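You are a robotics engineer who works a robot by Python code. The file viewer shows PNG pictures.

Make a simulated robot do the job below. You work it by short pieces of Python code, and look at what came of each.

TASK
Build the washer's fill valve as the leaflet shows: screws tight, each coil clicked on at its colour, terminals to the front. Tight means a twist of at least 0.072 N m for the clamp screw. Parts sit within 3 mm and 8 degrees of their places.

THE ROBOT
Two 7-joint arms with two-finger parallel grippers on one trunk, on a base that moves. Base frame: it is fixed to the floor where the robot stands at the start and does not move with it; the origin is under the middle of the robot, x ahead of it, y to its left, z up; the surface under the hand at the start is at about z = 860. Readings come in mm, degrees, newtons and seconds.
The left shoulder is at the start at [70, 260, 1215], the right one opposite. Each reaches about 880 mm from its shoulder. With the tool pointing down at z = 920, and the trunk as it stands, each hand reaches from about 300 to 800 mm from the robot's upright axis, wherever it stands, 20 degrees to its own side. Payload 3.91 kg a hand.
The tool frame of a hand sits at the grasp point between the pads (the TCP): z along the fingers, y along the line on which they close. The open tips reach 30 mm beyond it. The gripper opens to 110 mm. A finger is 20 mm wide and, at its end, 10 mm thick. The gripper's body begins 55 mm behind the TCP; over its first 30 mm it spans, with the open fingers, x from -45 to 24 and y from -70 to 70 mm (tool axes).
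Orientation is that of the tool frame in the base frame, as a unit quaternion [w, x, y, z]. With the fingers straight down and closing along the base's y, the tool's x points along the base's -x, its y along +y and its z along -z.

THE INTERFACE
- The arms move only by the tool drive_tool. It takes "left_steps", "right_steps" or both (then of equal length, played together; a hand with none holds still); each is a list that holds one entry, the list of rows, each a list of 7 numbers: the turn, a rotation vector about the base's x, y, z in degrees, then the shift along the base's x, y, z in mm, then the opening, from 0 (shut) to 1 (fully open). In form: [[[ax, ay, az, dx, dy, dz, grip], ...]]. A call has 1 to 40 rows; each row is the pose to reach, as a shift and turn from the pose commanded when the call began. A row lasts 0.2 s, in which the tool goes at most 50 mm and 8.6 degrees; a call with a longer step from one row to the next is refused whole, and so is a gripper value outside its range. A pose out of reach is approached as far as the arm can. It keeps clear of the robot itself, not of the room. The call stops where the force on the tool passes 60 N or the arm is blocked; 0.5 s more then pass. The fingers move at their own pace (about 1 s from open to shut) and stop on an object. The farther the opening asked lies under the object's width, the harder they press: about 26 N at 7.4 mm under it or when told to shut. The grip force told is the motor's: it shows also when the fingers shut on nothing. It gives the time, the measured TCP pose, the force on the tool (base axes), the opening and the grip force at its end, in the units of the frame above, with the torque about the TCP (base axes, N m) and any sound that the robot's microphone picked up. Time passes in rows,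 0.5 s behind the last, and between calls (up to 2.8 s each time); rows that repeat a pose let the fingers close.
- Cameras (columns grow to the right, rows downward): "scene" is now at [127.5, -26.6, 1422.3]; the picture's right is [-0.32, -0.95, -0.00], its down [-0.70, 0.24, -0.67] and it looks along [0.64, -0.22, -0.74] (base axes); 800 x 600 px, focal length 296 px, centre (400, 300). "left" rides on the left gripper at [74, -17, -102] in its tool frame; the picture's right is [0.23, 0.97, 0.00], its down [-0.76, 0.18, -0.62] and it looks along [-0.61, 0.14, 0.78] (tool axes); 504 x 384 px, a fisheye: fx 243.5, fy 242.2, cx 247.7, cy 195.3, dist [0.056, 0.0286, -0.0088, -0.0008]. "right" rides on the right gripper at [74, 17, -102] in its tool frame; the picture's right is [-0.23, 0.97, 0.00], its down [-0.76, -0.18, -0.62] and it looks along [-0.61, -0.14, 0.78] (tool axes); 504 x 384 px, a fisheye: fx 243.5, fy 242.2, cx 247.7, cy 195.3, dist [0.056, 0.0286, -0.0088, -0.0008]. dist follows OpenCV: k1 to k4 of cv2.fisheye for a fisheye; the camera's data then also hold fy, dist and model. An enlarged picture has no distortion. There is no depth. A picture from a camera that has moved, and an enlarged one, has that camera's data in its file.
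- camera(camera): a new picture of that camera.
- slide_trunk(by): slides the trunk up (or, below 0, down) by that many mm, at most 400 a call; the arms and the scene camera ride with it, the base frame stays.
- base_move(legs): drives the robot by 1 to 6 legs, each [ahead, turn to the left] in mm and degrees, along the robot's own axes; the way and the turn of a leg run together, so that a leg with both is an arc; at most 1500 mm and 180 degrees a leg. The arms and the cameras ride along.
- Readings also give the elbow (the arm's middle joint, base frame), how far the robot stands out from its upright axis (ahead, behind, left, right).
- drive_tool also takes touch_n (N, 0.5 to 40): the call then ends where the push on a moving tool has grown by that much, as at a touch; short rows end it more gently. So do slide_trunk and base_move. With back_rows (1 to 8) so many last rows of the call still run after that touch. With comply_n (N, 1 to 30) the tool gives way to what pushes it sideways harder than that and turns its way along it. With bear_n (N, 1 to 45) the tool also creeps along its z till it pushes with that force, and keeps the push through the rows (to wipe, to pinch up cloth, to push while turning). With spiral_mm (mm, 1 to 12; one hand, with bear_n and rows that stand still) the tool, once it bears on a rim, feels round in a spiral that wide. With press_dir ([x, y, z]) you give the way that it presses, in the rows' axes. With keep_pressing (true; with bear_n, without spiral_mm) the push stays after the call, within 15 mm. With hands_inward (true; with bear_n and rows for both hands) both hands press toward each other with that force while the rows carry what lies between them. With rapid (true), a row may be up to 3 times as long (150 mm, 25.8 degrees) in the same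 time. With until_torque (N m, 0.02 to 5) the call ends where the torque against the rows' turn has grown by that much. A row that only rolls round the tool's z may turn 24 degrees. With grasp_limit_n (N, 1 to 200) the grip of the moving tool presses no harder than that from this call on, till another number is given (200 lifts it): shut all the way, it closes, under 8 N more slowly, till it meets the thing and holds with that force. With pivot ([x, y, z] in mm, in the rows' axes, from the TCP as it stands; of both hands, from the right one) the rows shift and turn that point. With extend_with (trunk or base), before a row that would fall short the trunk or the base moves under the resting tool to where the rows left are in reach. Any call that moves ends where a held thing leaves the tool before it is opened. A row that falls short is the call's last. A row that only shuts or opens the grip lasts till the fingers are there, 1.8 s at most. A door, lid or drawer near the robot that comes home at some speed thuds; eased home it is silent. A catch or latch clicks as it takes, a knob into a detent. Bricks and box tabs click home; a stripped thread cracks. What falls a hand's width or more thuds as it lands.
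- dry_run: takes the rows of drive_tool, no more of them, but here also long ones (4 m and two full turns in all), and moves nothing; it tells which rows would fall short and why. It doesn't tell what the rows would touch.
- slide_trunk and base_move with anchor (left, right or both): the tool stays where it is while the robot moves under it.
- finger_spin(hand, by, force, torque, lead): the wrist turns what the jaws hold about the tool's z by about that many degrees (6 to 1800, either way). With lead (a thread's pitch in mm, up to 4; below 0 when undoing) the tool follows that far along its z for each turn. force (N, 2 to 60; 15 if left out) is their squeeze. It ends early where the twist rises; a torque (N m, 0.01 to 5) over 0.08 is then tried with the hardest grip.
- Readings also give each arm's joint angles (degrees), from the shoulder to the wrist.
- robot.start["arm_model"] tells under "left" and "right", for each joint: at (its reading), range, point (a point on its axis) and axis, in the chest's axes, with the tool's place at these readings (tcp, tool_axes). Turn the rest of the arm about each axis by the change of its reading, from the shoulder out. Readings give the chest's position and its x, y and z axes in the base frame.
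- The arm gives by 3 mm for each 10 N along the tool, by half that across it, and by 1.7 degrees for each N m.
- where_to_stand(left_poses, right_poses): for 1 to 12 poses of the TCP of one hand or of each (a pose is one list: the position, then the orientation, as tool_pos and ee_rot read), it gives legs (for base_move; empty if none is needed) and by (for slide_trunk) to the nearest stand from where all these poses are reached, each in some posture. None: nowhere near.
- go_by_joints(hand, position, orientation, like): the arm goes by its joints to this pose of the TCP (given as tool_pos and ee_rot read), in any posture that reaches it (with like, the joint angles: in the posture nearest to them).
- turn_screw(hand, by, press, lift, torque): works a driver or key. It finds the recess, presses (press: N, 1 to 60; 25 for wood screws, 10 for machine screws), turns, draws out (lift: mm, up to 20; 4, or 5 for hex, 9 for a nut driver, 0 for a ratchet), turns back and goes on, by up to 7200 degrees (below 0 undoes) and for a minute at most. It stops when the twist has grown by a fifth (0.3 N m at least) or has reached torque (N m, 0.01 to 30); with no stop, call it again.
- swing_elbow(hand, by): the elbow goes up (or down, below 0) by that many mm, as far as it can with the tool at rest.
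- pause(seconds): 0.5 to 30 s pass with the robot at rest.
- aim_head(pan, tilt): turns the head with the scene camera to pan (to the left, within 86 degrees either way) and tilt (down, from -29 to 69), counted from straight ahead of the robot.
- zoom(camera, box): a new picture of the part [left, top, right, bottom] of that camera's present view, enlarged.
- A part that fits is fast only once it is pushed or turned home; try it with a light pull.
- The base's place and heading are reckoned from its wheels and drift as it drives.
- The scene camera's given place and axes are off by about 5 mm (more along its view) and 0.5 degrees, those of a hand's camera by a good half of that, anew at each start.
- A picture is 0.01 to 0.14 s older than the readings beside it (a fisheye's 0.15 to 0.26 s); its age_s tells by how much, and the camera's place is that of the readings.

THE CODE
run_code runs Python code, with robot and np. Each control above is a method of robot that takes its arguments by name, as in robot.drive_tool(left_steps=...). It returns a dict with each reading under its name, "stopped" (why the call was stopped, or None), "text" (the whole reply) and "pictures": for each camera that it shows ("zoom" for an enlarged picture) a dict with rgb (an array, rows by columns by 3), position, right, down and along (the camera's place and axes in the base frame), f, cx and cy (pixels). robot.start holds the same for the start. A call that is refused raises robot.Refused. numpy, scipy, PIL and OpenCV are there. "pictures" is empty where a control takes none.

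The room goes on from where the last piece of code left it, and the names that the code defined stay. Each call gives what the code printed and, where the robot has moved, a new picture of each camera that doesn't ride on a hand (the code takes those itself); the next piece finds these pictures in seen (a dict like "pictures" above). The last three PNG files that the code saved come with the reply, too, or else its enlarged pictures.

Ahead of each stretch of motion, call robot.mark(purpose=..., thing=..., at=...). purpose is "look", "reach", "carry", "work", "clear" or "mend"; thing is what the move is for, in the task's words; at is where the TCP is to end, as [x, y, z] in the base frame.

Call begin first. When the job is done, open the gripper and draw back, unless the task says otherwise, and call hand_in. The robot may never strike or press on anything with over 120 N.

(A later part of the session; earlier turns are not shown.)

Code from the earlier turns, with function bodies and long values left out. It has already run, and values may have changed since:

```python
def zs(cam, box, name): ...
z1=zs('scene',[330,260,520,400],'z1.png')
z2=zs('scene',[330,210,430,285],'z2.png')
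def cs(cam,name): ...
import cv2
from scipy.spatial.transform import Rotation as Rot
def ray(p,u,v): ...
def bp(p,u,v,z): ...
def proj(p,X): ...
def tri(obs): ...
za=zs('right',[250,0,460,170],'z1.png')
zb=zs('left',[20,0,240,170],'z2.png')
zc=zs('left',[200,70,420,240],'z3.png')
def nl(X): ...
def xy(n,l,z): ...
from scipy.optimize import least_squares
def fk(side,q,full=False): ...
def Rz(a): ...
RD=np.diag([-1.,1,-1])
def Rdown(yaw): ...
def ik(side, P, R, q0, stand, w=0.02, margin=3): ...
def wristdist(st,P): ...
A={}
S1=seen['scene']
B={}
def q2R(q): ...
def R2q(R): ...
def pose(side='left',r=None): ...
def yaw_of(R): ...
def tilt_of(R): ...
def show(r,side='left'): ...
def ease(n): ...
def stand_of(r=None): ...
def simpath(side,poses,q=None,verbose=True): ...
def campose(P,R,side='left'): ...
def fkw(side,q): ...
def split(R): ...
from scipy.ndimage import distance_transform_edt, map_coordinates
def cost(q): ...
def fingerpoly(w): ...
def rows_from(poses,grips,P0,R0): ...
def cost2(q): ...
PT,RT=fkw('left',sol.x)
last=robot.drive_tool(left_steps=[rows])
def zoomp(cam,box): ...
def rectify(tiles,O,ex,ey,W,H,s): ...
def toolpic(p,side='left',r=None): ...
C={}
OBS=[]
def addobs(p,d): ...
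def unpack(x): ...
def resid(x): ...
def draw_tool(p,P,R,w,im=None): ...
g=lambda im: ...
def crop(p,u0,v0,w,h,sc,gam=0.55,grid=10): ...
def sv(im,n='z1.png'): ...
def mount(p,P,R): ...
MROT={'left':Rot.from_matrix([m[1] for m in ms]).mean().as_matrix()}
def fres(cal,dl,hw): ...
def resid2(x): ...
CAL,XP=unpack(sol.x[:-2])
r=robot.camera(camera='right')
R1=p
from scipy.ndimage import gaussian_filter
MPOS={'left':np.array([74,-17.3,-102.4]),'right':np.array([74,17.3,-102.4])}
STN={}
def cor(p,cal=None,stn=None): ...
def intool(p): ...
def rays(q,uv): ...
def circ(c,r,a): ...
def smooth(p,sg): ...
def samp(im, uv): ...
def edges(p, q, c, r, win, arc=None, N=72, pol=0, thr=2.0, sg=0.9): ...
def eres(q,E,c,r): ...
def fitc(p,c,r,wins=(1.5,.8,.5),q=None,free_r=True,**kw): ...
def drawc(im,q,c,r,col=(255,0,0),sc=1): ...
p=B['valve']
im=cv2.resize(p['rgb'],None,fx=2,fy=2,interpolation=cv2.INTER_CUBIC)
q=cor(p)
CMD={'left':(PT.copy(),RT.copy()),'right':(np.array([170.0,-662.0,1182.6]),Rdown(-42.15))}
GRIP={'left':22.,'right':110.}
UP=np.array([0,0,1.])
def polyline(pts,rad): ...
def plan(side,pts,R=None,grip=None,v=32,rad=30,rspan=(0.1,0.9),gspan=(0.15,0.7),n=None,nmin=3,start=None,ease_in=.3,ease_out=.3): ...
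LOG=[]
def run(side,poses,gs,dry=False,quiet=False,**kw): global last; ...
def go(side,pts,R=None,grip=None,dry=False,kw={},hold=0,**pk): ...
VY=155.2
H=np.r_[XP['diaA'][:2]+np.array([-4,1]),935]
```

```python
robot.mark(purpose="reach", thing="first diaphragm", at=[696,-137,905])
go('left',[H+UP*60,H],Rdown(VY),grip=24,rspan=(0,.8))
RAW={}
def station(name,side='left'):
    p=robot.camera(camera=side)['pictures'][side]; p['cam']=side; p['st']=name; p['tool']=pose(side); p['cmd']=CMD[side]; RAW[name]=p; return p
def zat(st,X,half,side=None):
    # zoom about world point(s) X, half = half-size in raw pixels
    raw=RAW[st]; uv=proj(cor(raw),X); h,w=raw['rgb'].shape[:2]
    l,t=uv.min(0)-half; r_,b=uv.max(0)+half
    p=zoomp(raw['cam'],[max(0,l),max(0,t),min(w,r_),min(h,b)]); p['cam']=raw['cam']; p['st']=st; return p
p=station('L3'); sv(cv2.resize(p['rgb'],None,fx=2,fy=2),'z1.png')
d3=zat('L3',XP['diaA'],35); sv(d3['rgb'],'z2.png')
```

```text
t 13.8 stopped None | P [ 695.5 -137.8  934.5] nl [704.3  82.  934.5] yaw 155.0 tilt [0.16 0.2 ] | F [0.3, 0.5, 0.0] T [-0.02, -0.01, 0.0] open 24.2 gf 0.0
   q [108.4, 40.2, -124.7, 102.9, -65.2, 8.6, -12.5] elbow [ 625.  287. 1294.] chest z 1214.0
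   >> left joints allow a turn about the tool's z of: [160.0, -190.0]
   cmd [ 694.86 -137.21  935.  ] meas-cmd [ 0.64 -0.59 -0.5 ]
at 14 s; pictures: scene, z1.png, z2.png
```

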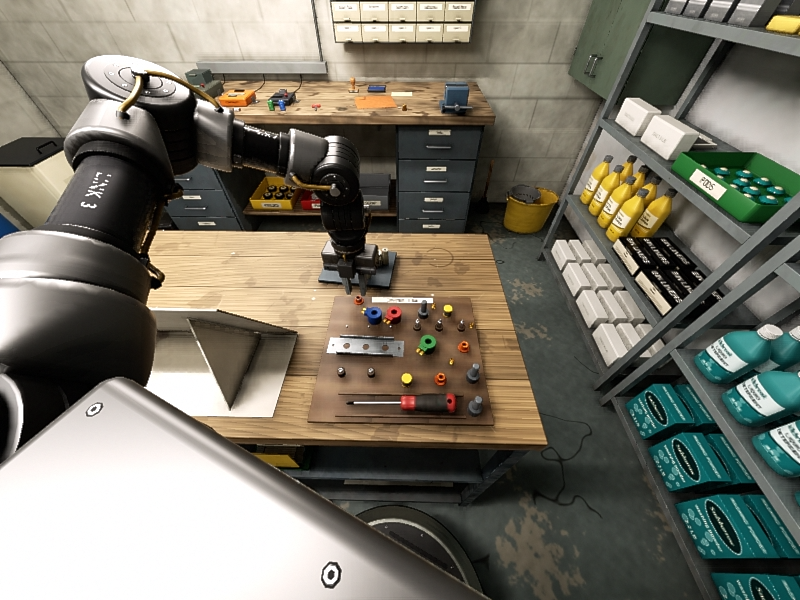

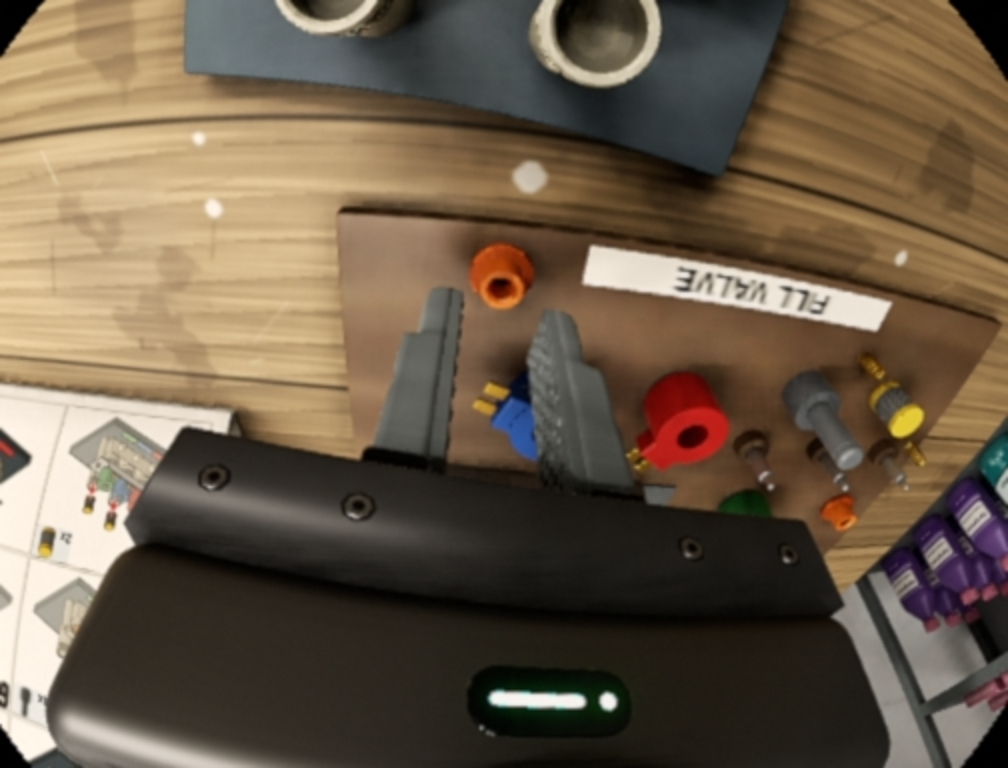

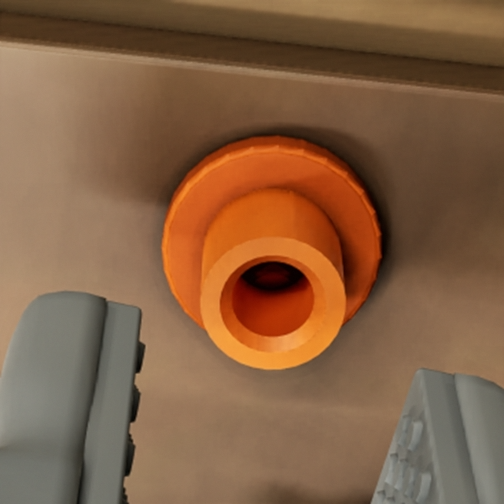

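```python
s=zoomp('scene',[318,270,418,345]); s['cam']='scene'; s['st']='S3'
im=s['rgb'].copy(); q=cor(s)
for k in ('blue','red'): drawc(im,q,XP[k],18,(0,255,0))
sv(im,'z1.png')
b3=zat('L3',[XP['blue'],XP['red']],35); im=b3['rgb'].copy(); q=cor(b3)
for k in ('blue','red'): drawc(im,q,XP[k],18,(0,255,0))
sv(im,'z2.png')
sv(crop(seen['scene'],318,270,100,75,8,gam=1),'z3.png')
```

```text
at 14 s; pictures: z1.png, z2.png, z3.png
```

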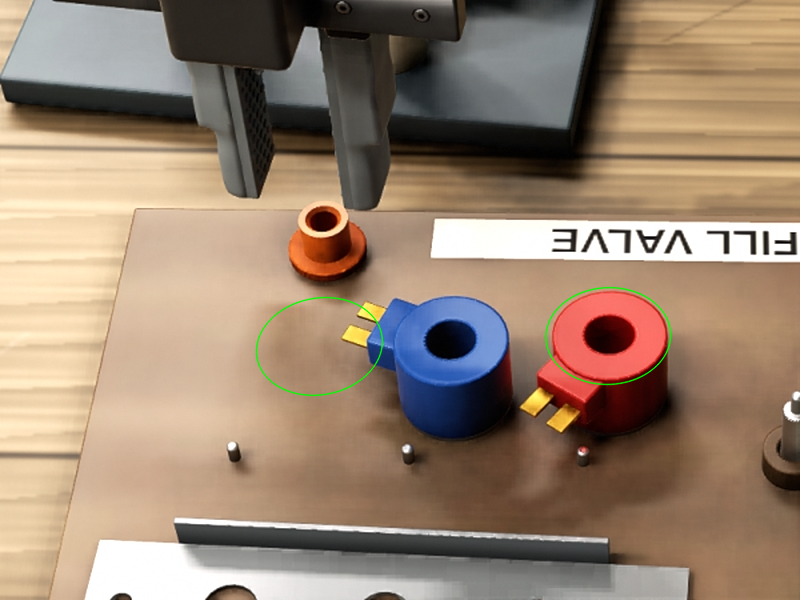

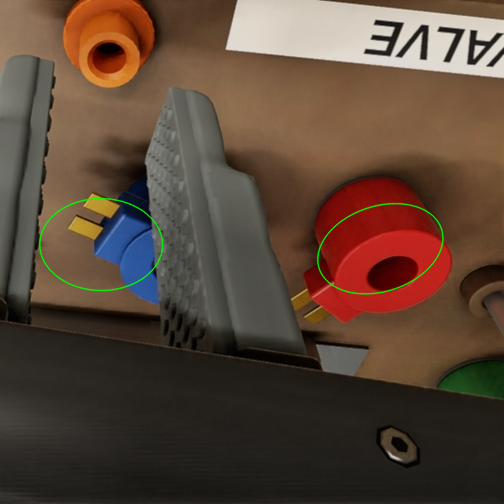

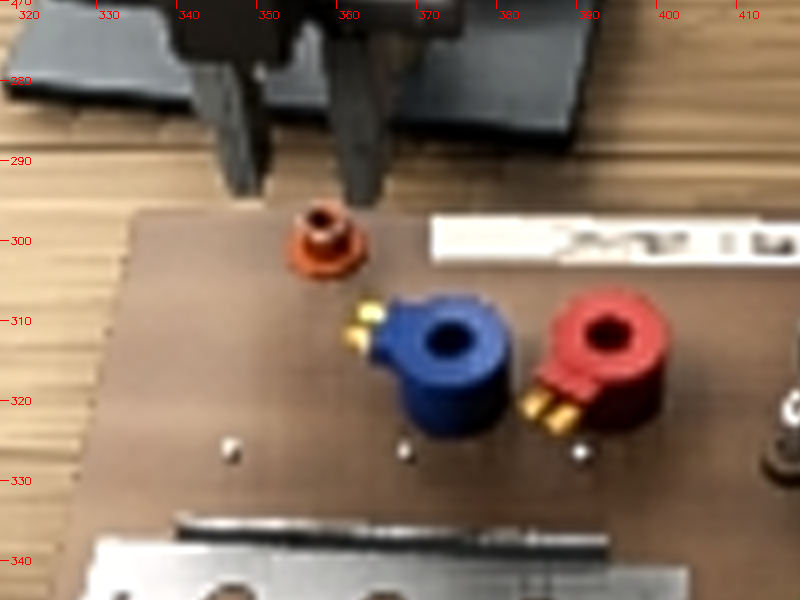

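```python
def zbox(st,box):
    raw=RAW[st]; p=zoomp(raw['cam'],box); p['cam']=raw['cam']; p['st']=st; return p
t3=zbox('L3',[365,165,470,270]); i3=zbox('L3',[255,0,340,55]); c3=zbox('L3',[140,75,200,135])
sv(np.hstack([crop(x,0,0,504,504,1,gam=.8,grid=50) for x in (t3,i3,c3)]),'z1.png')
station('S3','left')  # placeholder overwritten below
p=robot.camera(camera='scene')['pictures']['scene']; p['cam']='scene'; p['st']='S3'; RAW['S3']=p
sa=zbox('S3',[295,280,505,437]); sv(sa['rgb'],'z2.png')
```

```text
at 14 s; pictures: z1.png, z2.png
```

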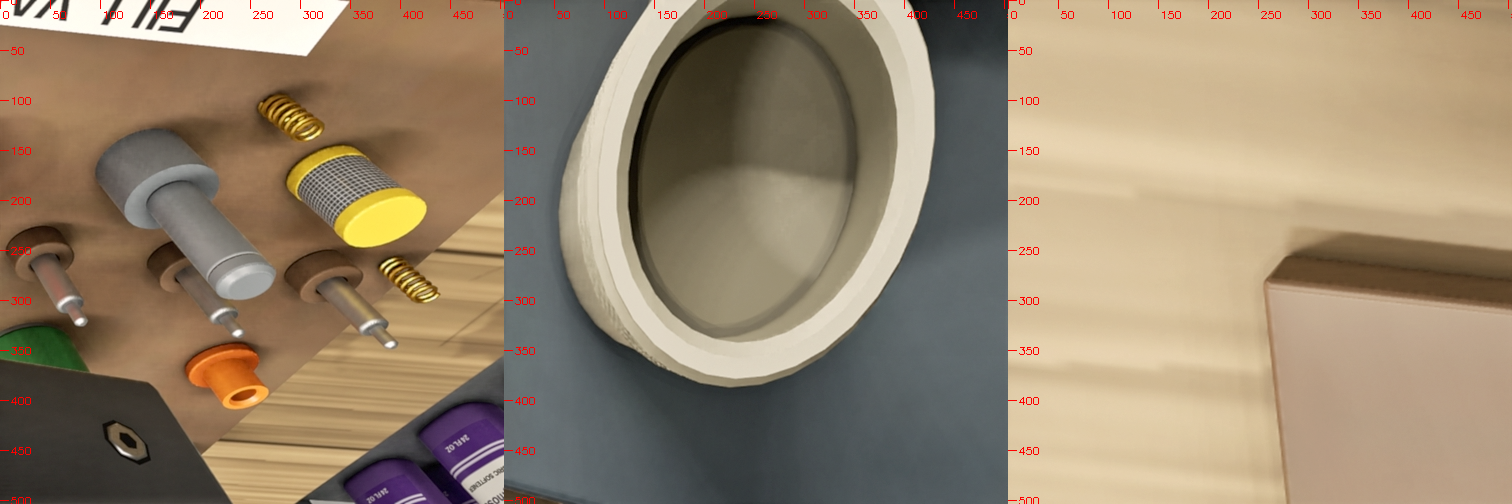

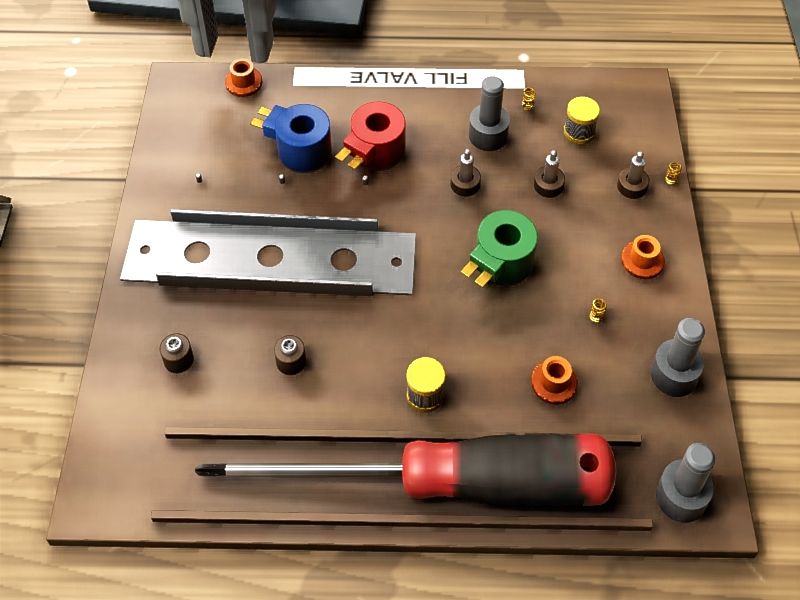

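```python
addobs(d3,dict(diaA=(273,303))); addobs(b3,dict(red=(393,272))); addobs(t3,dict(tubeA=(245,281),filtA=(387,221),diaB=(246,395))); addobs(c3,dict(d=(259,283)))
EOBS=[]   # (pic, centre key, radius key, E)
RAD={}
SIG_ST=np.array([.7,.7,.7,.08,.08,.08])
SIGC={'scene':np.array([3,3,5,.4,.4,.4]),'left':np.array([2,2,3,.25,.25,.25]),'right':np.array([2,2,3,.25,.25,.25]),'pre':np.array([20,20,5.])}
FP=np.array([.8,9.8]); EXTRA=lambda X,Rr:[]
def ba(verbose=True,psig=1.2):
    global CAL,FP
    sts=sorted({o[0]['st'] for o in OBS}|{o[0]['st'] for o in EOBS}); pn=sorted({o[1] for o in OBS if o[1] in XP}|{o[1] for o in EOBS}); rn=sorted({o[2] for o in EOBS})
    x0=np.r_[CAL['scene'],CAL['left'],CAL['right'],CAL['pre'],FP,np.concatenate([STN.get(s,np.zeros(6)) for s in sts]),np.concatenate([XP[k] for k in pn]),[RAD[k] for k in rn]]
    o1=23; o2=o1+6*len(sts); o3=o2+3*len(pn)
    def un(x): return {'scene':x[:6],'left':x[6:12],'right':x[12:18],'pre':x[18:21]},x[21:23],{s:x[o1+6*i:o1+6*i+6] for i,s in enumerate(sts)},{k:x[o2+3*i:o2+3*i+3] for i,k in enumerate(pn)},{k:x[o3+i] for i,k in enumerate(rn)}
    PO=[o for o in OBS if o[1] in pn]
    def f(x,parts=False):
        cal,fp,stn,X,Rr=un(x); ch={}
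        def Q(p):
            if id(p) not in ch: ch[id(p)]=cor(p,cal,stn)
            return ch[id(p)]
        r1=[(proj(Q(p),X[k])[0]-[u,v])/(psig*max(1,p['f']/1400)) for p,k,u,v in PO]
        r2=[eres(Q(p),E,X[k],Rr[rk])/(0.25*max(1,p['f']/1400)*np.sqrt(len(E)/4)) for p,k,rk,E in EOBS]
        r3=np.r_[np.concatenate([cal[c]/SIGC[c] for c in SIGC]),np.concatenate([stn[s]/SIG_ST for s in sts]),fres(cal,*fp),EXTRA(X,Rr)]
        if parts: return r1,r2,r3
        rob=lambda r,c:np.sign(r)*np.sqrt(2*c*c*(np.sqrt(1+(r/c)**2)-1))
        return np.r_[rob(np.concatenate(r1),1.5),rob(np.concatenate(r2),.5) if r2 else [],r3]
    s=least_squares(f,x0,max_nfev=15,x_scale='jac')
    cal,fp,stn,X,Rr=un(s.x); CAL=cal; FP=fp; STN.update(stn); XP.update(X); RAD.update(Rr)
    r1,r2,r3=f(s.x,True)
    if verbose:
        print('cost',s.cost,CAL,FP); 
        for k in sts: print(' ',k,STN[k])
        for (p,k,rk,E),r in zip(EOBS,r2):
            c=np.sum(r**2)
            if c>12: print('  bad',p['st'],k,rk,round(c,1))
    return s
ba()
for k in XP: print(k,XP[k],nl(XP[k]))
```

```text
cost 61.221145934571304 {'scene': array([ 2.49,  0.29,  4.15, -0.35, -0.17, -0.02]), 'left': array([-0.79, -2.1 , -3.07,  0.12,  0.04,  0.11]), 'right': array([ 1.4 ,  0.63,  2.35, -0.02,  0.04,  0.06]), 'pre': array([ 0.06, -2.06,  1.96])} [0.71 9.76]
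  L1 [ 0.33  0.11 -0.26 -0.01  0.08 -0.08]
  L2 [ 1.1   0.57 -0.17 -0.03 -0.01  0.21]
  L3 [-0.57 -0.73  0.49  0.04 -0.05 -0.06]
  R0 [ 0.17  0.08  0.13 -0.    0.    0.01]
  S0 [ 0.19  0.02 -0.16 -0.03  0.02  0.01]
  S1 [-0.05 -0.    0.24  0.01 -0.03 -0.01]
a [440.05  10.65 865.  ] [415.6  145.02 865.  ]
b [ 336.11 -313.54  863.35] [ 416.04 -195.42  863.35]
blue [ 639.52 -127.7   894.32] [647.88  74.47 894.32]
c [ 627.97 -407.4   867.96] [ 722.62 -195.3   867.96]
c1 [ 855.73 -135.54  908.09] [856.08 133.29 908.09]
c2 [ 836.51 -173.41  909.26] [849.4   91.35 909.26]
d [734.27 -85.02 866.75] [724.99 144.15 866.75]
diaA [ 697.45 -139.16  882.7 ] [706.53  81.33 882.7 ]
diaB [ 499.09 -328.77  881.59] [ 575.84 -159.96  881.59]
diaC [ 444.05 -252.88  881.97] [ 500.19 -104.6   881.97]
filtA [ 596.28 -331.17  890.27] [ 669.09 -132.45  890.27]
filtB [ 457.69 -185.45  890.49] [492.51 -36.23 890.49]
green [ 522.61 -253.9   892.93] [575.28 -81.48 892.93]
h1 [577.07 -87.24 869.4 ] [576.03  93.85 869.4 ]
h2 [ 562.97 -126.75  869.35] [574.72  51.92 869.35]
h3 [ 548.6  -165.98  868.63] [573.07  10.17 868.63]
hL [587.47 -59.09 869.62] [577.3  123.83 869.62]
hR [ 538.07 -194.3   869.25] [571.73 -20.01 869.25]
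i1 [ 800.77 -122.65  921.69] [799.82 128.71 921.69]
i2 [ 774.56 -177.67  922.49] [791.73  68.31 922.49]
p1 [ 871.11 -108.08  919.07] [862.3  164.14 919.07]
red [ 619.85 -207.52  893.4 ] [653.62  -7.53 893.4 ]
scrA [514.67 -66.24 883.68] [510.2   94.71 883.68]
scrB [ 496.33 -123.54  883.2 ] [510.31  34.55 883.2 ]
tubeA [ 610.41 -275.82  915.03] [665.57 -75.44 915.03]
tubeB [ 429.57 -314.65  915.59] [ 505.34 -167.83  915.59]
tubeC [ 369.95 -289.15  915.45] [ 440.77 -161.83  915.45]
at 14 s; pictures: none, as the robot has not moved
```

```python
XP['c3']=XP['c2']+(XP['c2']-XP['c1']); XP['c3'][2]=908.5
XP['p2']=bp(cor(B['valve']),601,143,919)
RAD.update(cup=17.5,post=8.1,inlet=12.8,dia=7.0,filt=9.5,bore=7.6,hole=8.2)
def rkey(k): return {'c':'cup','p':'post','i':'inlet','h':'hole'}[k[0]] if len(k)==2 else {'dia':'dia','fil':'filt'}.get(k[:3],'bore')
def addc(p,keys,wins=(1.5,.8,.5),verbose=True,**kw):
    for k in keys:
        rk=rkey(k); f=fitc(p,XP[k],RAD[rk],wins=wins,**kw)
        if f is None: print(p['st'],k,'none'); continue
        good=f['frac']>.6 and abs(f['r']-RAD[rk])<.6 and f['n']>20
        if verbose: print(p['st'],k,(f['c']-XP[k])[:2],round(f['r'],2),f['n'],round(f['rms'],2),'' if good else 'SKIP')
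        if good: EOBS.append((p,k,rk,f['E']))
EOBS.clear()
addc(B['valve'],['c1','c2','c3','p1','p2','i1','i2'],pol=-1,wins=(2,1,.6))
addc(A['valve'],['c1','c2','c3','p1','p2','i1','i2'],pol=-1,wins=(2,1,.6))
addc(B['L_valve'],['p1','i1','i2'],pol=-1,wins=(2,1,.6))
addc(i3,['i2'],pol=-1)
addc(d3,['diaA'],pol=-1); addc(t3,['filtA','diaB'])
addc(B['tl'],['diaA','h1','h2','h3','red']); addc(B['tr'],['filtA','diaB','green']); addc(B['br'],['filtB','diaC'])
addc(A['tl'],['diaA','h1','h2','h3','red']); addc(A['tr'],['filtA','diaB','green']); addc(A['br'],['filtB','diaC'])
addc(C['t1'],['h1','h2','h3','red']); addc(C['t2'],['filtA','green']); addc(C['t3'],['filtB']); addc(b3,['red'])
```

```text
S1 c1 [0.46 0.04] 17.53 72 0.22 
S1 c2 [ 0.89 -0.03] 17.5 70 0.18 
S1 c3 [-0.03 -0.54] 18.16 22 0.5 SKIP
S1 p1 [-0.12 -0.18] 8.12 72 0.22 
S1 p2 [-0.09 -0.14] 8.1 72 0.2 
S1 i1 [-0.51  0.08] 12.84 63 0.22 
S1 i2 [-0.07  0.57] 12.81 68 0.22 
S0 c1 [-0.34  0.49] 17.51 72 0.19 
S0 c2 [-0.03  0.59] 17.48 70 0.21 
S0 c3 [2.94 0.14] 17.51 71 0.18 
S0 p1 [-0.69  0.  ] 8.13 72 0.16 
S0 p2 [-0.49  0.08] 8.1 72 0.19 
S0 i1 [-0.97  0.3 ] 12.86 68 0.22 
S0 i2 [-0.55  0.9 ] 12.83 69 0.23 
L1 p1 [1.81 0.68] 8.01 72 0.15 
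L1 i1 [1.46 0.53] 12.89 69 0.18 
L1 i2 [2.08 0.45] 12.87 67 0.19 
L3 i2 [1.55 1.1 ] 12.64 49 0.3 
L3 diaA [-0.2   0.03] 7.51 69 0.18 
L3 filtA [-0.65  0.3 ] 9.75 72 0.28 
L3 diaB [-1.96 -0.32] 7.52 72 0.09 
S1 diaA [ 0.17 -0.42] 7.57 72 0.13 
S1 h1 [-0.02 -0.11] 7.45 72 0.11 SKIP
S1 h2 [-0.56 -0.  ] 7.44 72 0.12 SKIP
S1 h3 [-0.39 -0.26] 7.46 72 0.11 SKIP
S1 red [-0.08 -0.34] 7.27 72 0.24 
S1 filtA [-0.87 -0.11] 9.65 71 0.29 
S1 diaB [-0.64 -0.37] 7.56 72 0.16 
S1 green [-0.86 -0.01] 7.23 72 0.2 
S1 filtB [-1.26  0.23] 9.63 70 0.26 
S1 diaC [-0.73  0.58] 7.56 71 0.18 
S0 diaA [-0.07 -0.37] 7.56 72 0.16 
S0 h1 [-0.28  0.01] 7.43 72 0.12 SKIP
S0 h2 [-0.79  0.12] 7.43 72 0.1 SKIP
S0 h3 [-0.5  -0.23] 7.44 72 0.1 SKIP
S0 red [-0.2 -0.3] 7.2 72 0.23 
S0 filtA [-1.   -0.06] 9.68 70 0.28 
S0 diaB [-0.53 -0.5 ] 7.56 71 0.15 
S0 green [-0.81 -0.1 ] 7.21 72 0.21 
S0 filtB [-1.28  0.24] 9.61 69 0.25 
S0 diaC [-0.65  0.47] 7.56 72 0.1 
L2 h1 [-0.45  0.34] 7.48 72 0.05 SKIP
L2 h2 [-0.67  0.19] 7.47 72 0.06 SKIP
L2 h3 [-0.88 -0.33] 7.48 72 0.08 SKIP
L2 red [-0.63 -0.06] 7.19 72 0.14 
L2 filtA [ 0.07 -0.25] 9.74 57 0.12 
L2 green [-1.53 -0.5 ] 7.11 72 0.11 
L2 filtB [0.27 0.18] 9.92 46 0.4 
L3 red [-0.78  0.01] 7.1 72 0.29
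at 14 s; pictures: none, as the robot has not moved
```

```python
RAD.update(dia=7.5,hole=7.47,filt=9.65,bore=7.2)
XP['c3'][:2]+=[2.9,0]
addc(B['valve'],['c3'],pol=-1); 
for p in (B['tl'],A['tl'],C['t1']): addc(p,['h1','h2','h3'],verbose=False)
def EXTRA(X,Rr):
    d=lambda a,b:np.linalg.norm(X[a]-X[b])
    r=[(d('h1','h3')-84)/.15,(d('c1','c3')-84)/.15,(d('p1','p2')-144)/.3]
    r+=list((X['c1']+X['c3']-2*X['c2'])/.1)+list((X['p1']+X['p2']-2*X['c2'])[:2]/.1)
    r+=[(X[a][2]-X[b][2])/.15 for a,b in (('c1','c3'),('p1','p2'),('i1','i2'),('h1','h2'),('h1','h3'),('diaA','diaB'),('diaA','diaC'),('filtA','filtB'),('red','green'),('a','b'),('a','c'),('a','d'),('tubeA','tubeB'),('tubeA','tubeC'),('scrA','scrB'))]
    u=(X['c1']-X['c3']); r+=[np.cross(u,X['p1']-X['p2'])[2]/84/.1]
    return r
OBS[:]=[o for o in OBS if not any(o[1]==e[1] and o[0]['st']==e[0]['st'] for e in EOBS)]
ba()
print(RAD)
for k in XP: print(k,XP[k],nl(XP[k]))
u=XP['p1']-XP['p2']; print('valve yaw',np.degrees(np.arctan2(u[1],u[0]))-90+180)
def toolpose(st):
    raw=RAW[st]; q=cor(raw); t=cor(intool(raw)); Mw=np.stack([q['right'],q['down'],q['along']],1); Mt=np.stack([t['right'],t['down'],t['along']],1)
    R=Mw@Mt.T; return q['position']-R@t['position'],R
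P,R=toolpose('L3'); print(P,yaw_of(R),tilt_of(R),CMD['left'][0])
```

```text
S1 c3 [ 0.81 -0.37] 17.52 70 0.18 
cost 130.38978262063287 {'scene': array([ 2.69, -1.49,  3.53, -0.47, -0.22, -0.19]), 'left': array([-0.68, -2.46, -3.3 , -0.02,  0.01,  0.03]), 'right': array([ 1.73,  0.77,  1.34, -0.02,  0.03,  0.06]), 'pre': array([-0.52, -2.27,  1.95])} [0.74 9.79]
  L1 [ 0.7  -0.44  0.07  0.15  0.07 -0.12]
  L2 [ 1.57  0.05 -0.54 -0.09 -0.03  0.33]
  L3 [-0.74 -0.04  0.3  -0.06  0.01 -0.16]
  R0 [ 0.21  0.09  0.07 -0.    0.    0.01]
  S0 [ 0.23  0.08 -0.06 -0.    0.01  0.02]
  S1 [-0.08 -0.16  0.13 -0.02 -0.02 -0.03]
  bad L2 filtB filt 35.6
{'cup': np.float64(17.568509198010293), 'post': np.float64(8.069098493261654), 'inlet': np.float64(12.830418219160896), 'dia': np.float64(7.5294789364896095), 'filt': np.float64(9.698806719473215), 'bore': np.float64(7.163434043576568), 'hole': np.float64(7.447909600443745)}
a [438.88  10.11 866.52] [414.66 144.16 866.52]
b [ 335.48 -313.33  866.51] [ 415.38 -195.41  866.51]
blue [ 638.86 -127.51  894.72] [647.19  74.46 894.72]
c [ 629.53 -408.23  866.53] [ 724.36 -195.61  866.53]
c1 [ 857.91 -134.62  906.13] [857.88 134.83 906.13]
c2 [ 840.71 -172.95  906.14] [853.25  93.08 906.14]
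d [733.2  -84.28 866.56] [723.74 144.52 866.56]
diaA [ 696.56 -138.93  883.46] [705.62  81.28 883.46]
diaB [ 497.99 -328.87  883.35] [ 574.82 -160.39  883.35]
diaC [ 442.87 -252.43  883.46] [ 498.93 -104.52  883.46]
filtA [ 595.44 -331.14  890.91] [ 668.28 -132.68  890.91]
filtB [ 456.49 -185.52  890.66] [491.38 -36.67 890.66]
green [ 520.99 -253.7   894.65] [573.68 -81.79 894.65]
h1 [576.1 -87.1 870.1] [575.06  93.68 870.1 ]
h2 [ 561.69 -126.6   870.06] [573.45  51.67 870.06]
h3 [ 547.3  -166.09  869.95] [571.87   9.67 869.95]
hL [586.6  -58.98 870.1 ] [576.44 123.67 870.1 ]
hR [ 537.29 -194.2   870.32] [570.95 -20.16 870.32]
i1 [ 800.33 -121.77  921.21] [799.13 129.41 921.21]
i2 [ 775.76 -176.59  921.21] [792.55  69.71 921.21]
p1 [ 870.21 -107.2   919.  ] [861.18 164.7  919.  ]
red [ 618.81 -207.43  894.61] [652.6   -7.76 894.61]
scrA [513.79 -66.25 884.4 ] [509.36  94.43 884.4 ]
scrB [ 495.4  -123.59  884.4 ] [509.44  34.22 884.4 ]
tubeA [ 610.25 -275.72  916.11] [665.39 -75.39 916.11]
tubeB [ 429.61 -314.94  916.13] [ 505.46 -168.1   916.13]
tubeC [ 369.89 -289.57  916.14] [ 440.84 -162.25  916.14]
c3 [ 823.51 -211.28  906.15] [848.63  51.32 906.15]
p2 [ 811.21 -238.68  918.99] [845.32  21.46 918.99]
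valve yaw 155.8310384806574
[ 695.09 -136.98  935.24] 155.189131324202 [0.07 0.29] [ 694.86 -137.21  935.  ]
at 14 s; pictures: none, as the robot has not moved
```

```python
def scanz(p,c,r,zs,arc,sg=0.9):
    q=cor(p); im=smooth(p,sg); d=q['position']-c; a=np.arctan2(d[1],d[0])+np.radians(arc[0]+np.linspace(-arc[1],arc[1],30)); out=[]
    for z in zs:
        out.append(samp(im,proj(q,circ([c[0],c[1],z],r,a))).mean())
    return np.array(out)
def peaks(xs,v,n=5):
    g=np.gradient(v,xs); i=[k for k in range(1,len(g)-1) if abs(g[k])>=abs(g[k-1]) and abs(g[k])>=abs(g[k+1])]; i=sorted(i,key=lambda k:-abs(g[k]))[:n]
    return [(round(float(xs[k]),2),round(float(g[k]),1)) for k in sorted(i)]
zs_=np.arange(890,910,.1)
for p in (B['valve'],A['valve']):
    print('cup far wall',peaks(zs_,scanz(p,XP['c2'],12.5,zs_,(180,30))))
zs_=np.arange(895,925,.1); print('inlet far wall',peaks(zs_,scanz(B['valve'],XP['i2'],10.4,zs_,(180,30))))
def scanr(p,c,rs,arc,sg=0.9):
    q=cor(p); im=smooth(p,sg); d=q['position']-c; a=np.arctan2(d[1],d[0])+np.radians(arc[0]+np.linspace(-arc[1],arc[1],20))
    return np.array([samp(im,proj(q,circ(c,r,a))).mean() for r in rs])
rs=np.arange(10,19,.05); print('cup r',[peaks(rs,scanr(B['valve'],XP['c2']-UP*1.2,rs,(s_,15))) for s_ in (90,-90)])
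rs=np.arange(1,13,.05); print('dia r',[peaks(rs,scanr(d3,XP['diaA'],rs,(s_,15))) for s_ in (90,-90)])
rs=np.arange(9,14,.05); print('flange r',[peaks(rs,scanr(d3,XP['diaA']-UP*14,rs,(s_,10)),2) for s_ in (90,-90)])
im=cv2.resize(d3['rgb'],None,fx=2,fy=2); q=cor(d3)
for dz,r_ in ((0,7.5),(0,5.3),(-1.2,4.2),(-14,7.5),(-14,11.8),(-17,11.8)): drawc(im,q,XP['diaA']+UP*dz,r_,(0,255,0),2)
sv(im)
```

```text
cup far wall [(894.8, -32.6), (898.3, -64.0), (902.7, 11.6), (905.0, 122.1), (907.2, 14.3)]
cup far wall [(895.3, -29.3), (898.3, -75.3), (902.8, 14.6), (905.0, 111.5), (907.0, 13.4)]
inlet far wall [(902.4, -52.9), (902.8, -53.5), (903.2, -45.3), (908.0, -34.9), (920.0, 119.0)]
cup r [[(11.05, 7.0), (12.65, 112.0), (17.2, -58.5), (18.25, 5.5), (18.35, 5.2)], [(10.95, 4.0), (12.65, 168.8), (13.8, 57.0), (17.3, -33.3), (17.5, -36.0)]]
dia r [[(1.1, -10.8), (4.2, 66.6), (5.5, 212.6), (7.55, -104.1), (11.5, 9.6)], [(4.2, 81.3), (5.45, 17.0), (7.55, -195.6), (11.25, 12.0), (12.25, 11.9)]]
flange r [[(11.6, 22.8), (12.1, -101.3)], [(11.9, -148.7), (13.05, 44.1)]]
at 14 s; pictures: z1.png
```

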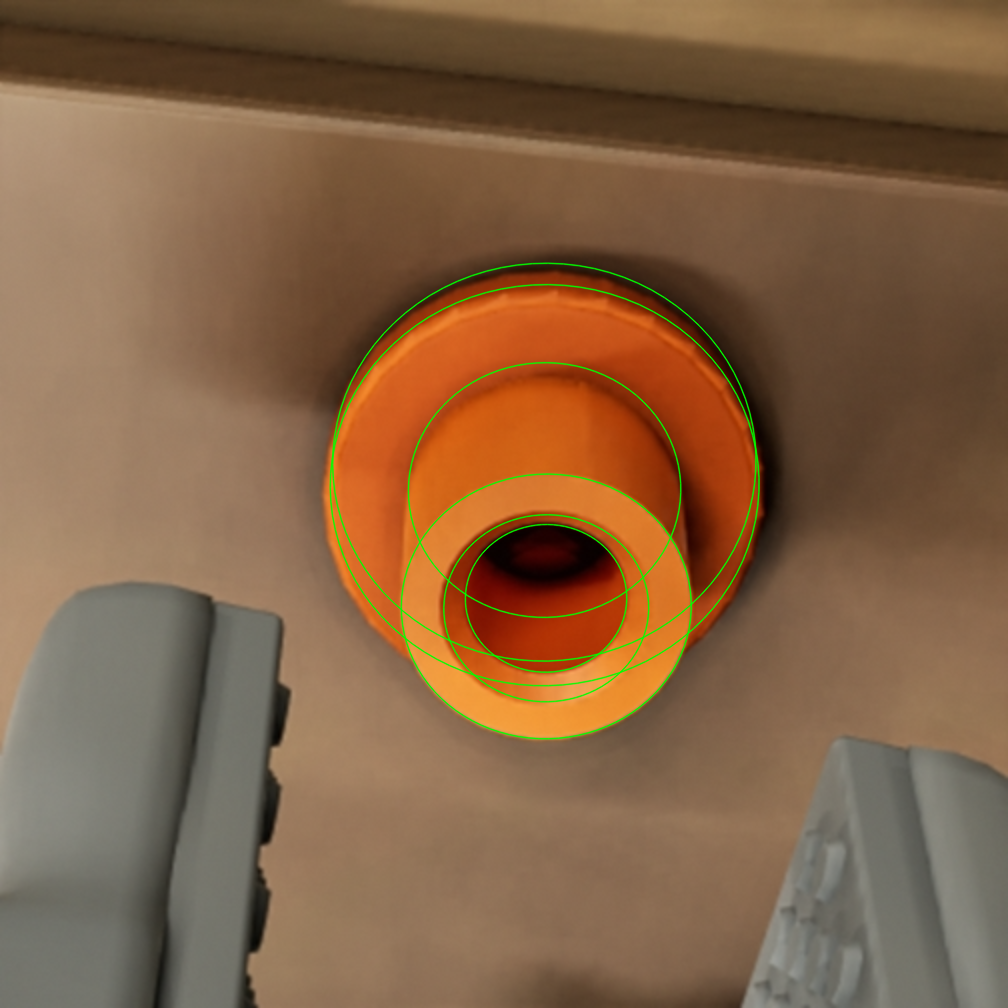

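```python
VY=155.83
def off(st): return toolpose(st)[0]-RAW[st]['cmd'][0]
def grab(st,top,depth,limit,R=None,side='left',v=14):
    T=np.array(top,float)+UP*(30-depth)-off(st); P0=CMD[side][0]
    mid=np.r_[T[:2],max(T[2]+depth+6,(T[2]+P0[2])/2)]
    poses,gs=plan(side,[mid,T],R,v=v,rad=6,nmin=4,rspan=(0,.5))
    poses+=[poses[-1]]*2; gs+=[gs[-1],0]
    return run(side,poses,gs,grasp_limit_n=limit)
grab('L3',XP['diaA'],6,14,Rdown(VY))
station('G1'); P,R=CMD['left']
g1=zat('G1',P-UP*24,32); sv(g1['rgb'])
```

```text
t 16.0 stopped None | P [ 694.9 -139.2  906.8] nl [704.1  80.5 906.8] yaw 156.2 tilt [0.16 0.2 ] | F [-0.9, 0.9, 1.0] T [0.0, -0.01, -0.03] open 13.9 gf 13.8
   q [104.7, 39.6, -124.8, 101.0, -63.3, 6.4, -12.3] elbow [ 630.  279. 1276.] chest z 1214.0
   >> left joints allow a turn about the tool's z of: [160.0, -190.0]
   cmd [ 696.33 -139.15  907.22] meas-cmd [-1.43 -0.05 -0.42]
at 16 s; pictures: scene, z1.png
```

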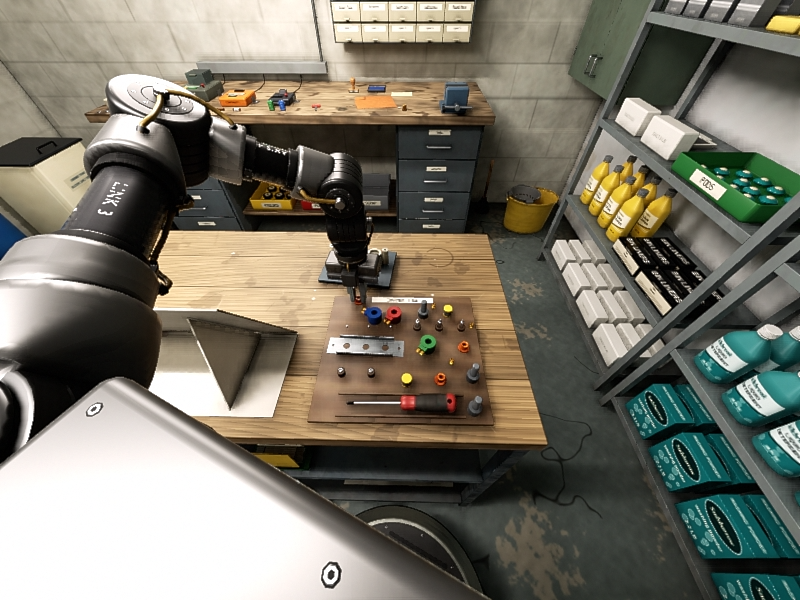

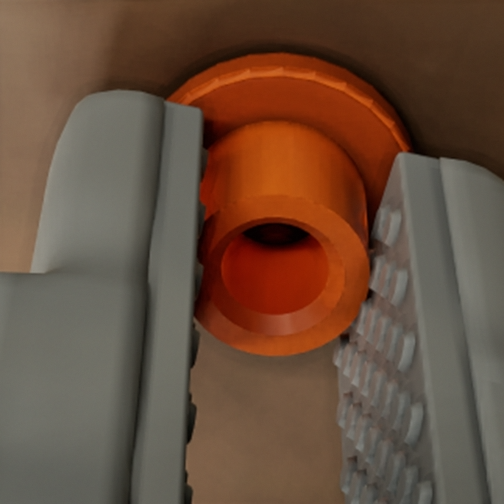

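```python
def heldcam(p):
    t=cor(intool(p)); return dict(t,position=RD@t['position'],right=RD@t['right'],down=RD@t['down'],along=RD@t['along'])
def fit3(p,q,c,rings,wins=(1.2,.6,.4),zsig=3.,ysig=None):
    # rings: list of (dz, r, kwargs); known radii, free centre
    c=np.array(c,float); c0=c.copy()
    for w in wins:
        Es=[edges(p,q,c+UP*dz,r,w,**kw) for dz,r,kw in rings]
        def f(x): return np.r_[np.concatenate([eres(q,E,x+UP*dz,r) for E,(dz,r,kw) in zip(Es,rings) if len(E)]),(x[2]-c0[2])/zsig]
        s=least_squares(f,c,loss='cauchy',f_scale=.5); c=s.x
    e=s.fun[:-1]; return c,dict(n=len(e),ok=int((abs(e)<1).sum()),rms=round(float(np.sqrt(np.mean(np.minimum(e**2,1)))),2))
q=heldcam(g1); hc,info=fit3(g1,q,[0,0,-24],[(0,7.53,dict(N=100)),(0,5.48,dict())]); print(hc,info)
robot.mark(purpose="carry", thing="first diaphragm into the left cup", at=(XP['c1']+UP*32).round().tolist())
def carry(T,ztrav,R=None,side='left',v=32,rad=25,**k):
    P0=CMD[side][0]; T=np.array(T,float)
    return go(side,[np.r_[P0[:2],max(ztrav,P0[2])],np.r_[T[:2],max(ztrav,T[2])],T],R,v=v,rad=rad,**k)
T=XP['c1']+UP*(6+16)-Rz(VY)@hc
carry(T,985)
station('V1'); sv(cv2.resize(RAW['V1']['rgb'],None,fx=2,fy=2),'z1.png')
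v1=zat('V1',XP['c1'],45); sv(v1['rgb'],'z2.png')
```

```text
[ -0.44   0.14 -22.64] {'n': 155, 'ok': 136, 'rms': 0.54}
t 18.9 stopped None | P [ 856.5 -134.6  950.4] nl [856.5 134.4 950.4] yaw 156.2 tilt [0.16 0.2 ] | F [0.5, 0.2, -0.3] T [0.02, 0.0, 0.01] open 13.8 gf 14.4
   q [103.7, 32.0, -130.7, 56.6, -67.5, 27.5, -45.8] elbow [ 638.  234. 1274.] chest z 1214.4
   >> left joints allow a turn about the tool's z of: [130.0, -230.0]
   cmd [ 857.56 -134.32  950.77] meas-cmd [-1.06 -0.28 -0.37]
at 19 s; pictures: scene, z1.png, z2.png
```

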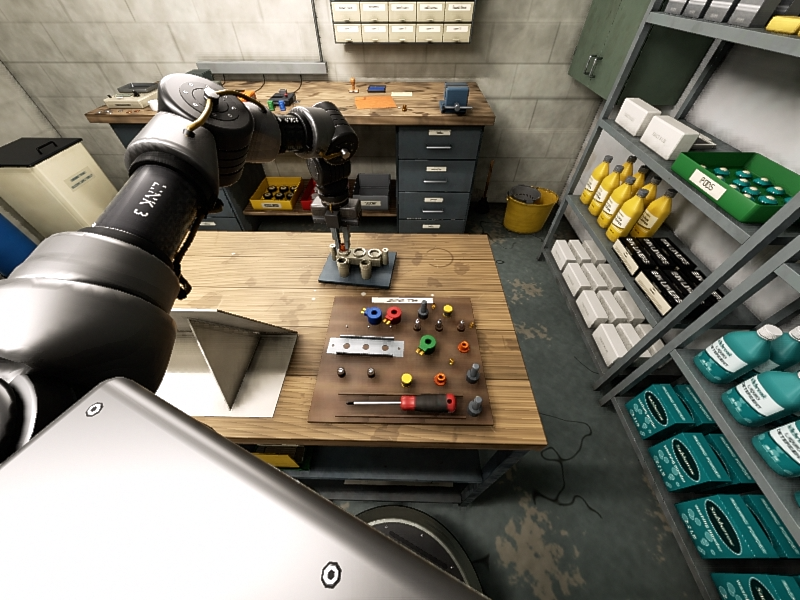

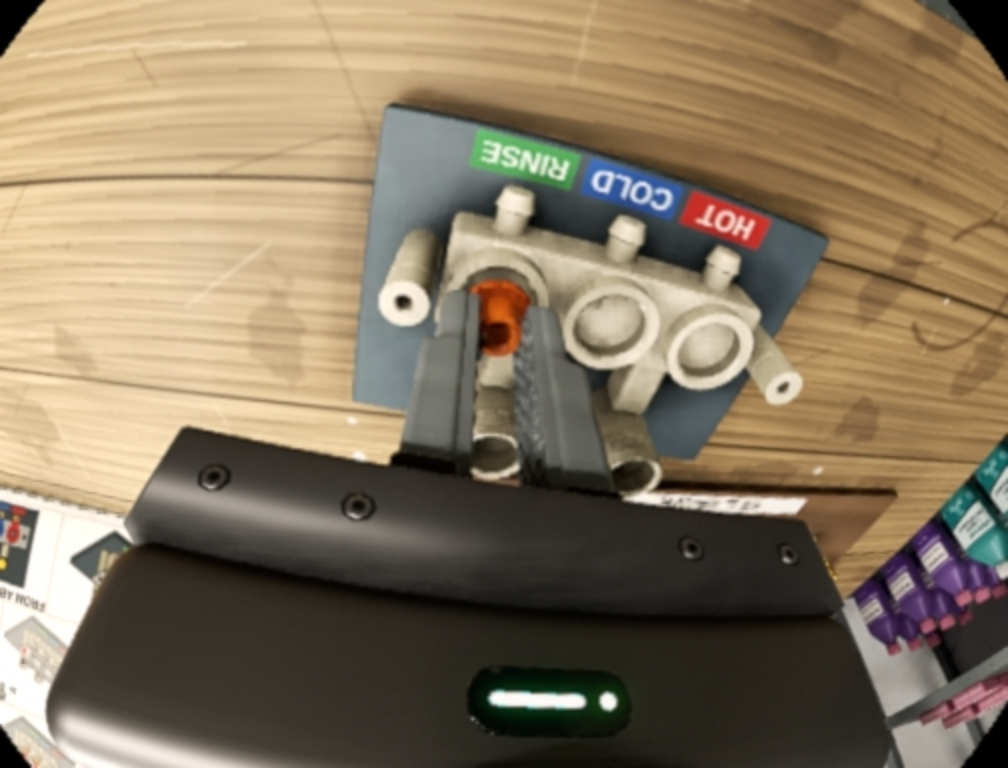

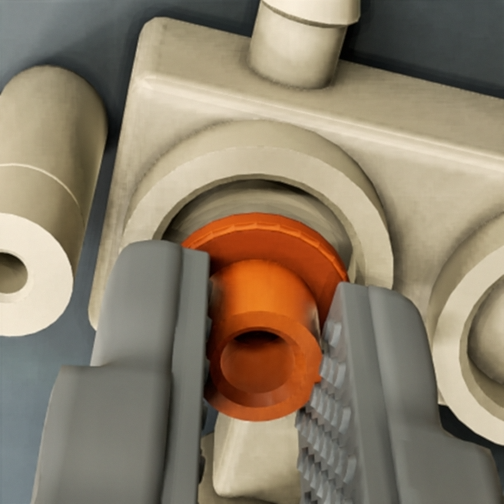

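```python
def valve_tiles(st,keys=('p1','c1','c2','c3','p2')):
    out={}
    for k in keys: out[k]=zat(st,XP[k],34)
    return out
vt=valve_tiles('V1',('p1','c1','c2','c3','p2','i1'))
n0=len(EOBS)
for k in ('p1','c2','c3','p2'): addc(vt[k],[k],wins=(2,1,.5))
addc(vt['c1'],['c1'],wins=(1.5,.8,.5),arc=(0,70))
ba(verbose=False)
print(STN['V1'],CAL['left'],{k:round(float(v),2) for k,v in RAD.items()})
for k in ('p1','c1','c2','c3','p2','i1','i2'): print(k,XP[k])
ims=[]
for k in ('p1','c1','c2','c3','p2'):
    ims.append(drawc(vt[k]['rgb'].copy(),cor(vt[k]),XP[k],RAD[rkey(k)],(0,200,0)))
h1=zat('V1',CMD['left'][0]-UP*26,28); q=heldcam(h1)
hc,info=fit3(h1,q,[0,0,-23.5],[(0,7.53,dict(arc=(180,75),N=100)),(0,7.53,dict(arc=(0,50))),(0,5.48,dict())],wins=(.8,.5,.3)); print(hc,info)
im=h1['rgb'].copy()
for dz,r_ in ((0,7.53),(0,5.48),(-12.2,11.9),(-16,11.9)): drawc(im,q,hc+UP*dz,r_,(0,255,0))
sv(np.vstack([np.hstack(ims[:3]),np.hstack(ims[3:]+[im])]))
P,R=toolpose('V1'); print(P,yaw_of(R),tilt_of(R),off('V1'))
```

```text
V1 p1 [-2.19  0.73] 8.18 70 0.16 
V1 c2 [1.05 0.21] 17.82 18 0.51 SKIP
V1 c3 [1.88 1.42] 17.95 22 0.47 SKIP
V1 p2 [0.63 0.69] 8.36 10 0.34 SKIP
V1 c1 [ 2.03 -0.89] 16.55 16 0.45 SKIP
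[-0.01 -0.94  0.13  0.03  0.    0.01] [-0.75 -2.46 -3.3  -0.02  0.04  0.03] {'cup': 17.55, 'post': 8.08, 'inlet': 12.82, 'dia': 7.52, 'filt': 9.69, 'bore': 7.16, 'hole': 7.44}
p1 [ 869.48 -107.08  919.77]
c1 [ 857.19 -134.45  906.91]
c2 [ 840.   -172.75  906.92]
c3 [ 822.81 -211.07  906.93]
p2 [ 810.52 -238.43  919.76]
i1 [ 799.91 -121.64  921.75]
i2 [ 775.4  -176.44  921.73]
[ -0.28   0.26 -23.15] {'n': 123, 'ok': 108, 'rms': 0.57}
[ 856.69 -134.7   951.43] 156.03683269888512 [0.1 0.2] [-0.87 -0.39  0.66]
at 19 s; pictures: z1.png
```

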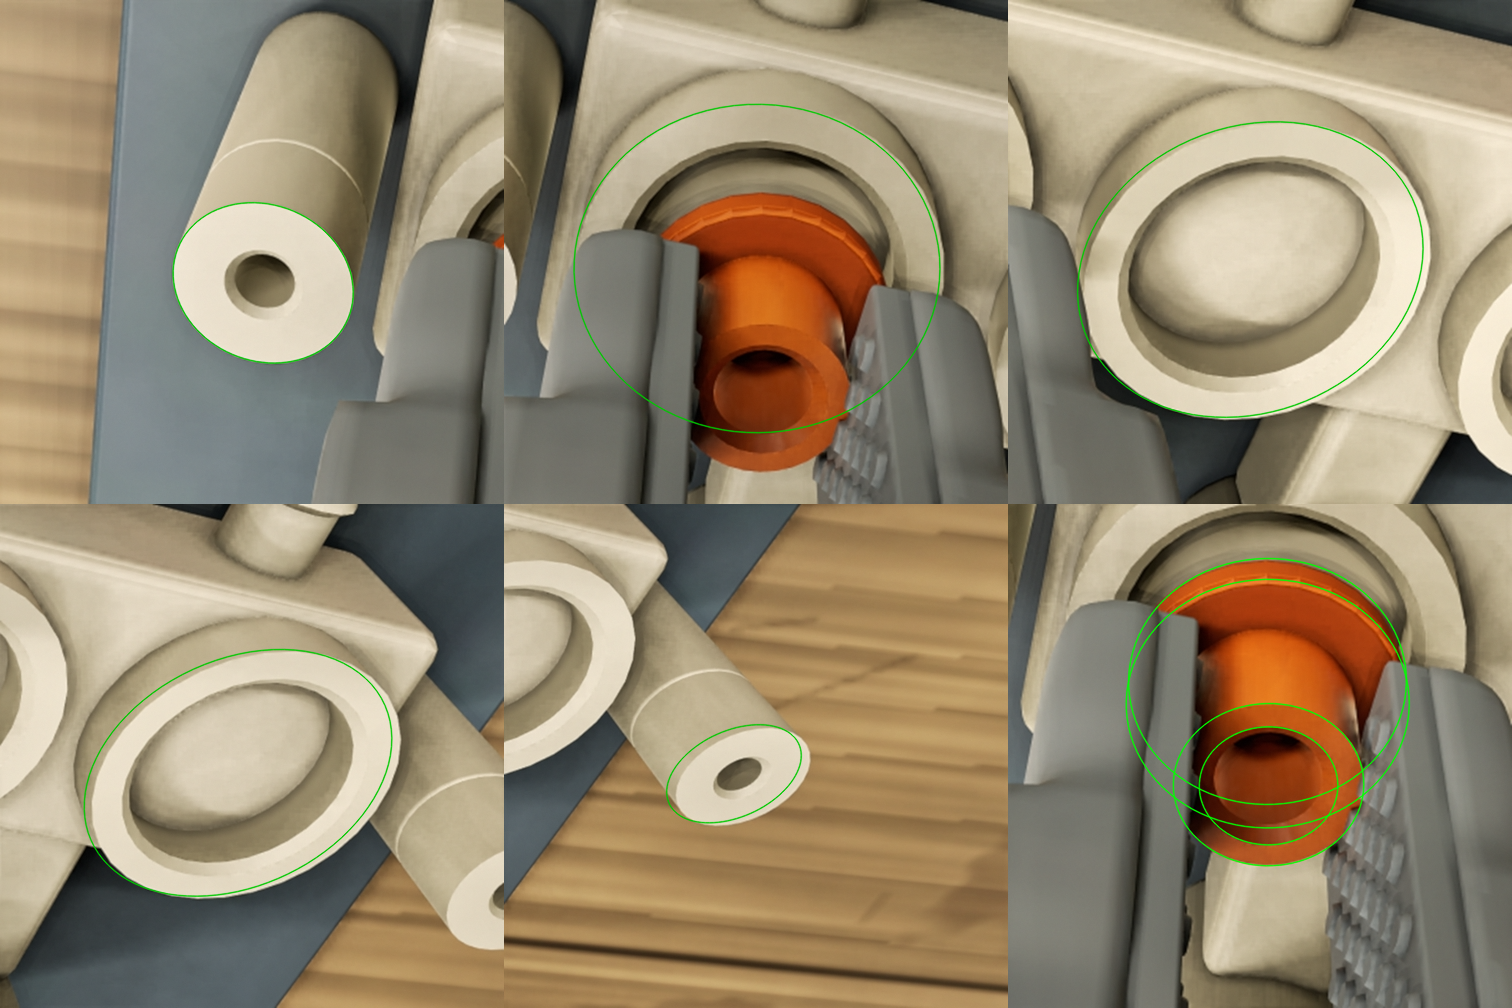

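```python
for k in ('c2','c3','p2'): addc(vt[k],[k],wins=(1.5,.8,.4),pol=-1)
addc(vt['c1'],['c1'],wins=(.8,.5),arc=(0,70),pol=-1)
ba(verbose=True)
print({k:round(float(v),2) for k,v in RAD.items()})
for k in ('p1','c1','c2','c3','p2','i1','i2','diaA','diaB','a'): print(k,XP[k])
ims=[drawc(vt[k]['rgb'].copy(),cor(vt[k]),XP[k],RAD[rkey(k)],(0,200,0)) for k in ('p1','c1','c2','c3','p2')]
q=heldcam(h1)
DIA=[(0,7.53,dict(arc=(180,60),N=100)),(0,7.53,dict(arc=(0,50),N=100)),(-16,11.85,dict(arc=(0,40),N=100))]
hc,info=fit3(h1,q,[0,0,-23.3],DIA[:2],wins=(.8,.5,.3),zsig=.5); print(hc,info)
im=h1['rgb'].copy()
for dz,r_ in ((0,7.53),(-16,11.85)): drawc(im,q,hc+UP*dz,r_,(0,255,0))
sv(np.vstack([np.hstack(ims[:3]),np.hstack(ims[3:]+[im])]))
P,R=toolpose('V1'); print(P,yaw_of(R),tilt_of(R),off('V1'))
def heldworld(st,hc):
    P,R=toolpose(st); return P+R@(RD@hc)
print('bottom - cup',heldworld('V1',hc-UP*16)-XP['c1'])
```

```text
V1 c2 [-0.33 -0.66] 17.62 69 0.26 
V1 c3 [-0.49 -0.97] 17.6 72 0.21 
V1 p2 [-0.75 -1.26] 8.05 71 0.1 
V1 c1 [-0.12 -0.29] 17.65 26 0.37 
cost 144.34423482030573 {'scene': array([ 3.12, -2.17,  3.4 , -0.48, -0.25, -0.16]), 'left': array([-0.78, -2.56, -3.22, -0.05,  0.05,  0.07]), 'right': array([ 1.84,  0.89,  0.99, -0.03,  0.03,  0.09]), 'pre': array([-0.43, -2.18,  1.94])} [0.73 9.79]
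  L1 [ 0.65 -0.32 -0.11  0.15  0.09 -0.13]
  L2 [ 1.58  0.27 -0.81 -0.09 -0.04  0.35]
  L3 [-0.55  0.73 -0.23 -0.05 -0.03 -0.17]
  R0 [ 0.23  0.11  0.05 -0.    0.    0.01]
  S0 [ 0.24  0.06 -0.08  0.    0.01  0.02]
  S1 [-0.07 -0.18  0.14 -0.02 -0.02 -0.02]
  V1 [-0.22 -1.1   1.04 -0.01  0.03  0.02]
  bad L2 filtB filt 36.2
{'cup': 17.47, 'post': 8.0, 'inlet': 12.8, 'dia': 7.52, 'filt': 9.69, 'bore': 7.15, 'hole': 7.44}
p1 [ 869.62 -107.28  920.3 ]
c1 [ 857.27 -134.65  907.47]
c2 [ 839.99 -172.94  907.5 ]
c3 [ 822.73 -211.23  907.51]
p2 [ 810.39 -238.58  920.34]
i1 [ 799.99 -121.86  922.32]
i2 [ 775.45 -176.59  922.29]
diaA [ 696.39 -138.99  884.54]
diaB [ 497.9  -328.62  884.43]
a [439.07   9.94 867.56]
[  0.09   0.31 -23.75] {'n': 58, 'ok': 49, 'rms': 0.54}
[ 856.2  -134.46  950.67] 156.04544394740236 [0.06 0.18] [-1.36 -0.14 -0.1 ]
bottom - cup [-1.23  0.07  3.45]
at 19 s; pictures: z1.png
```

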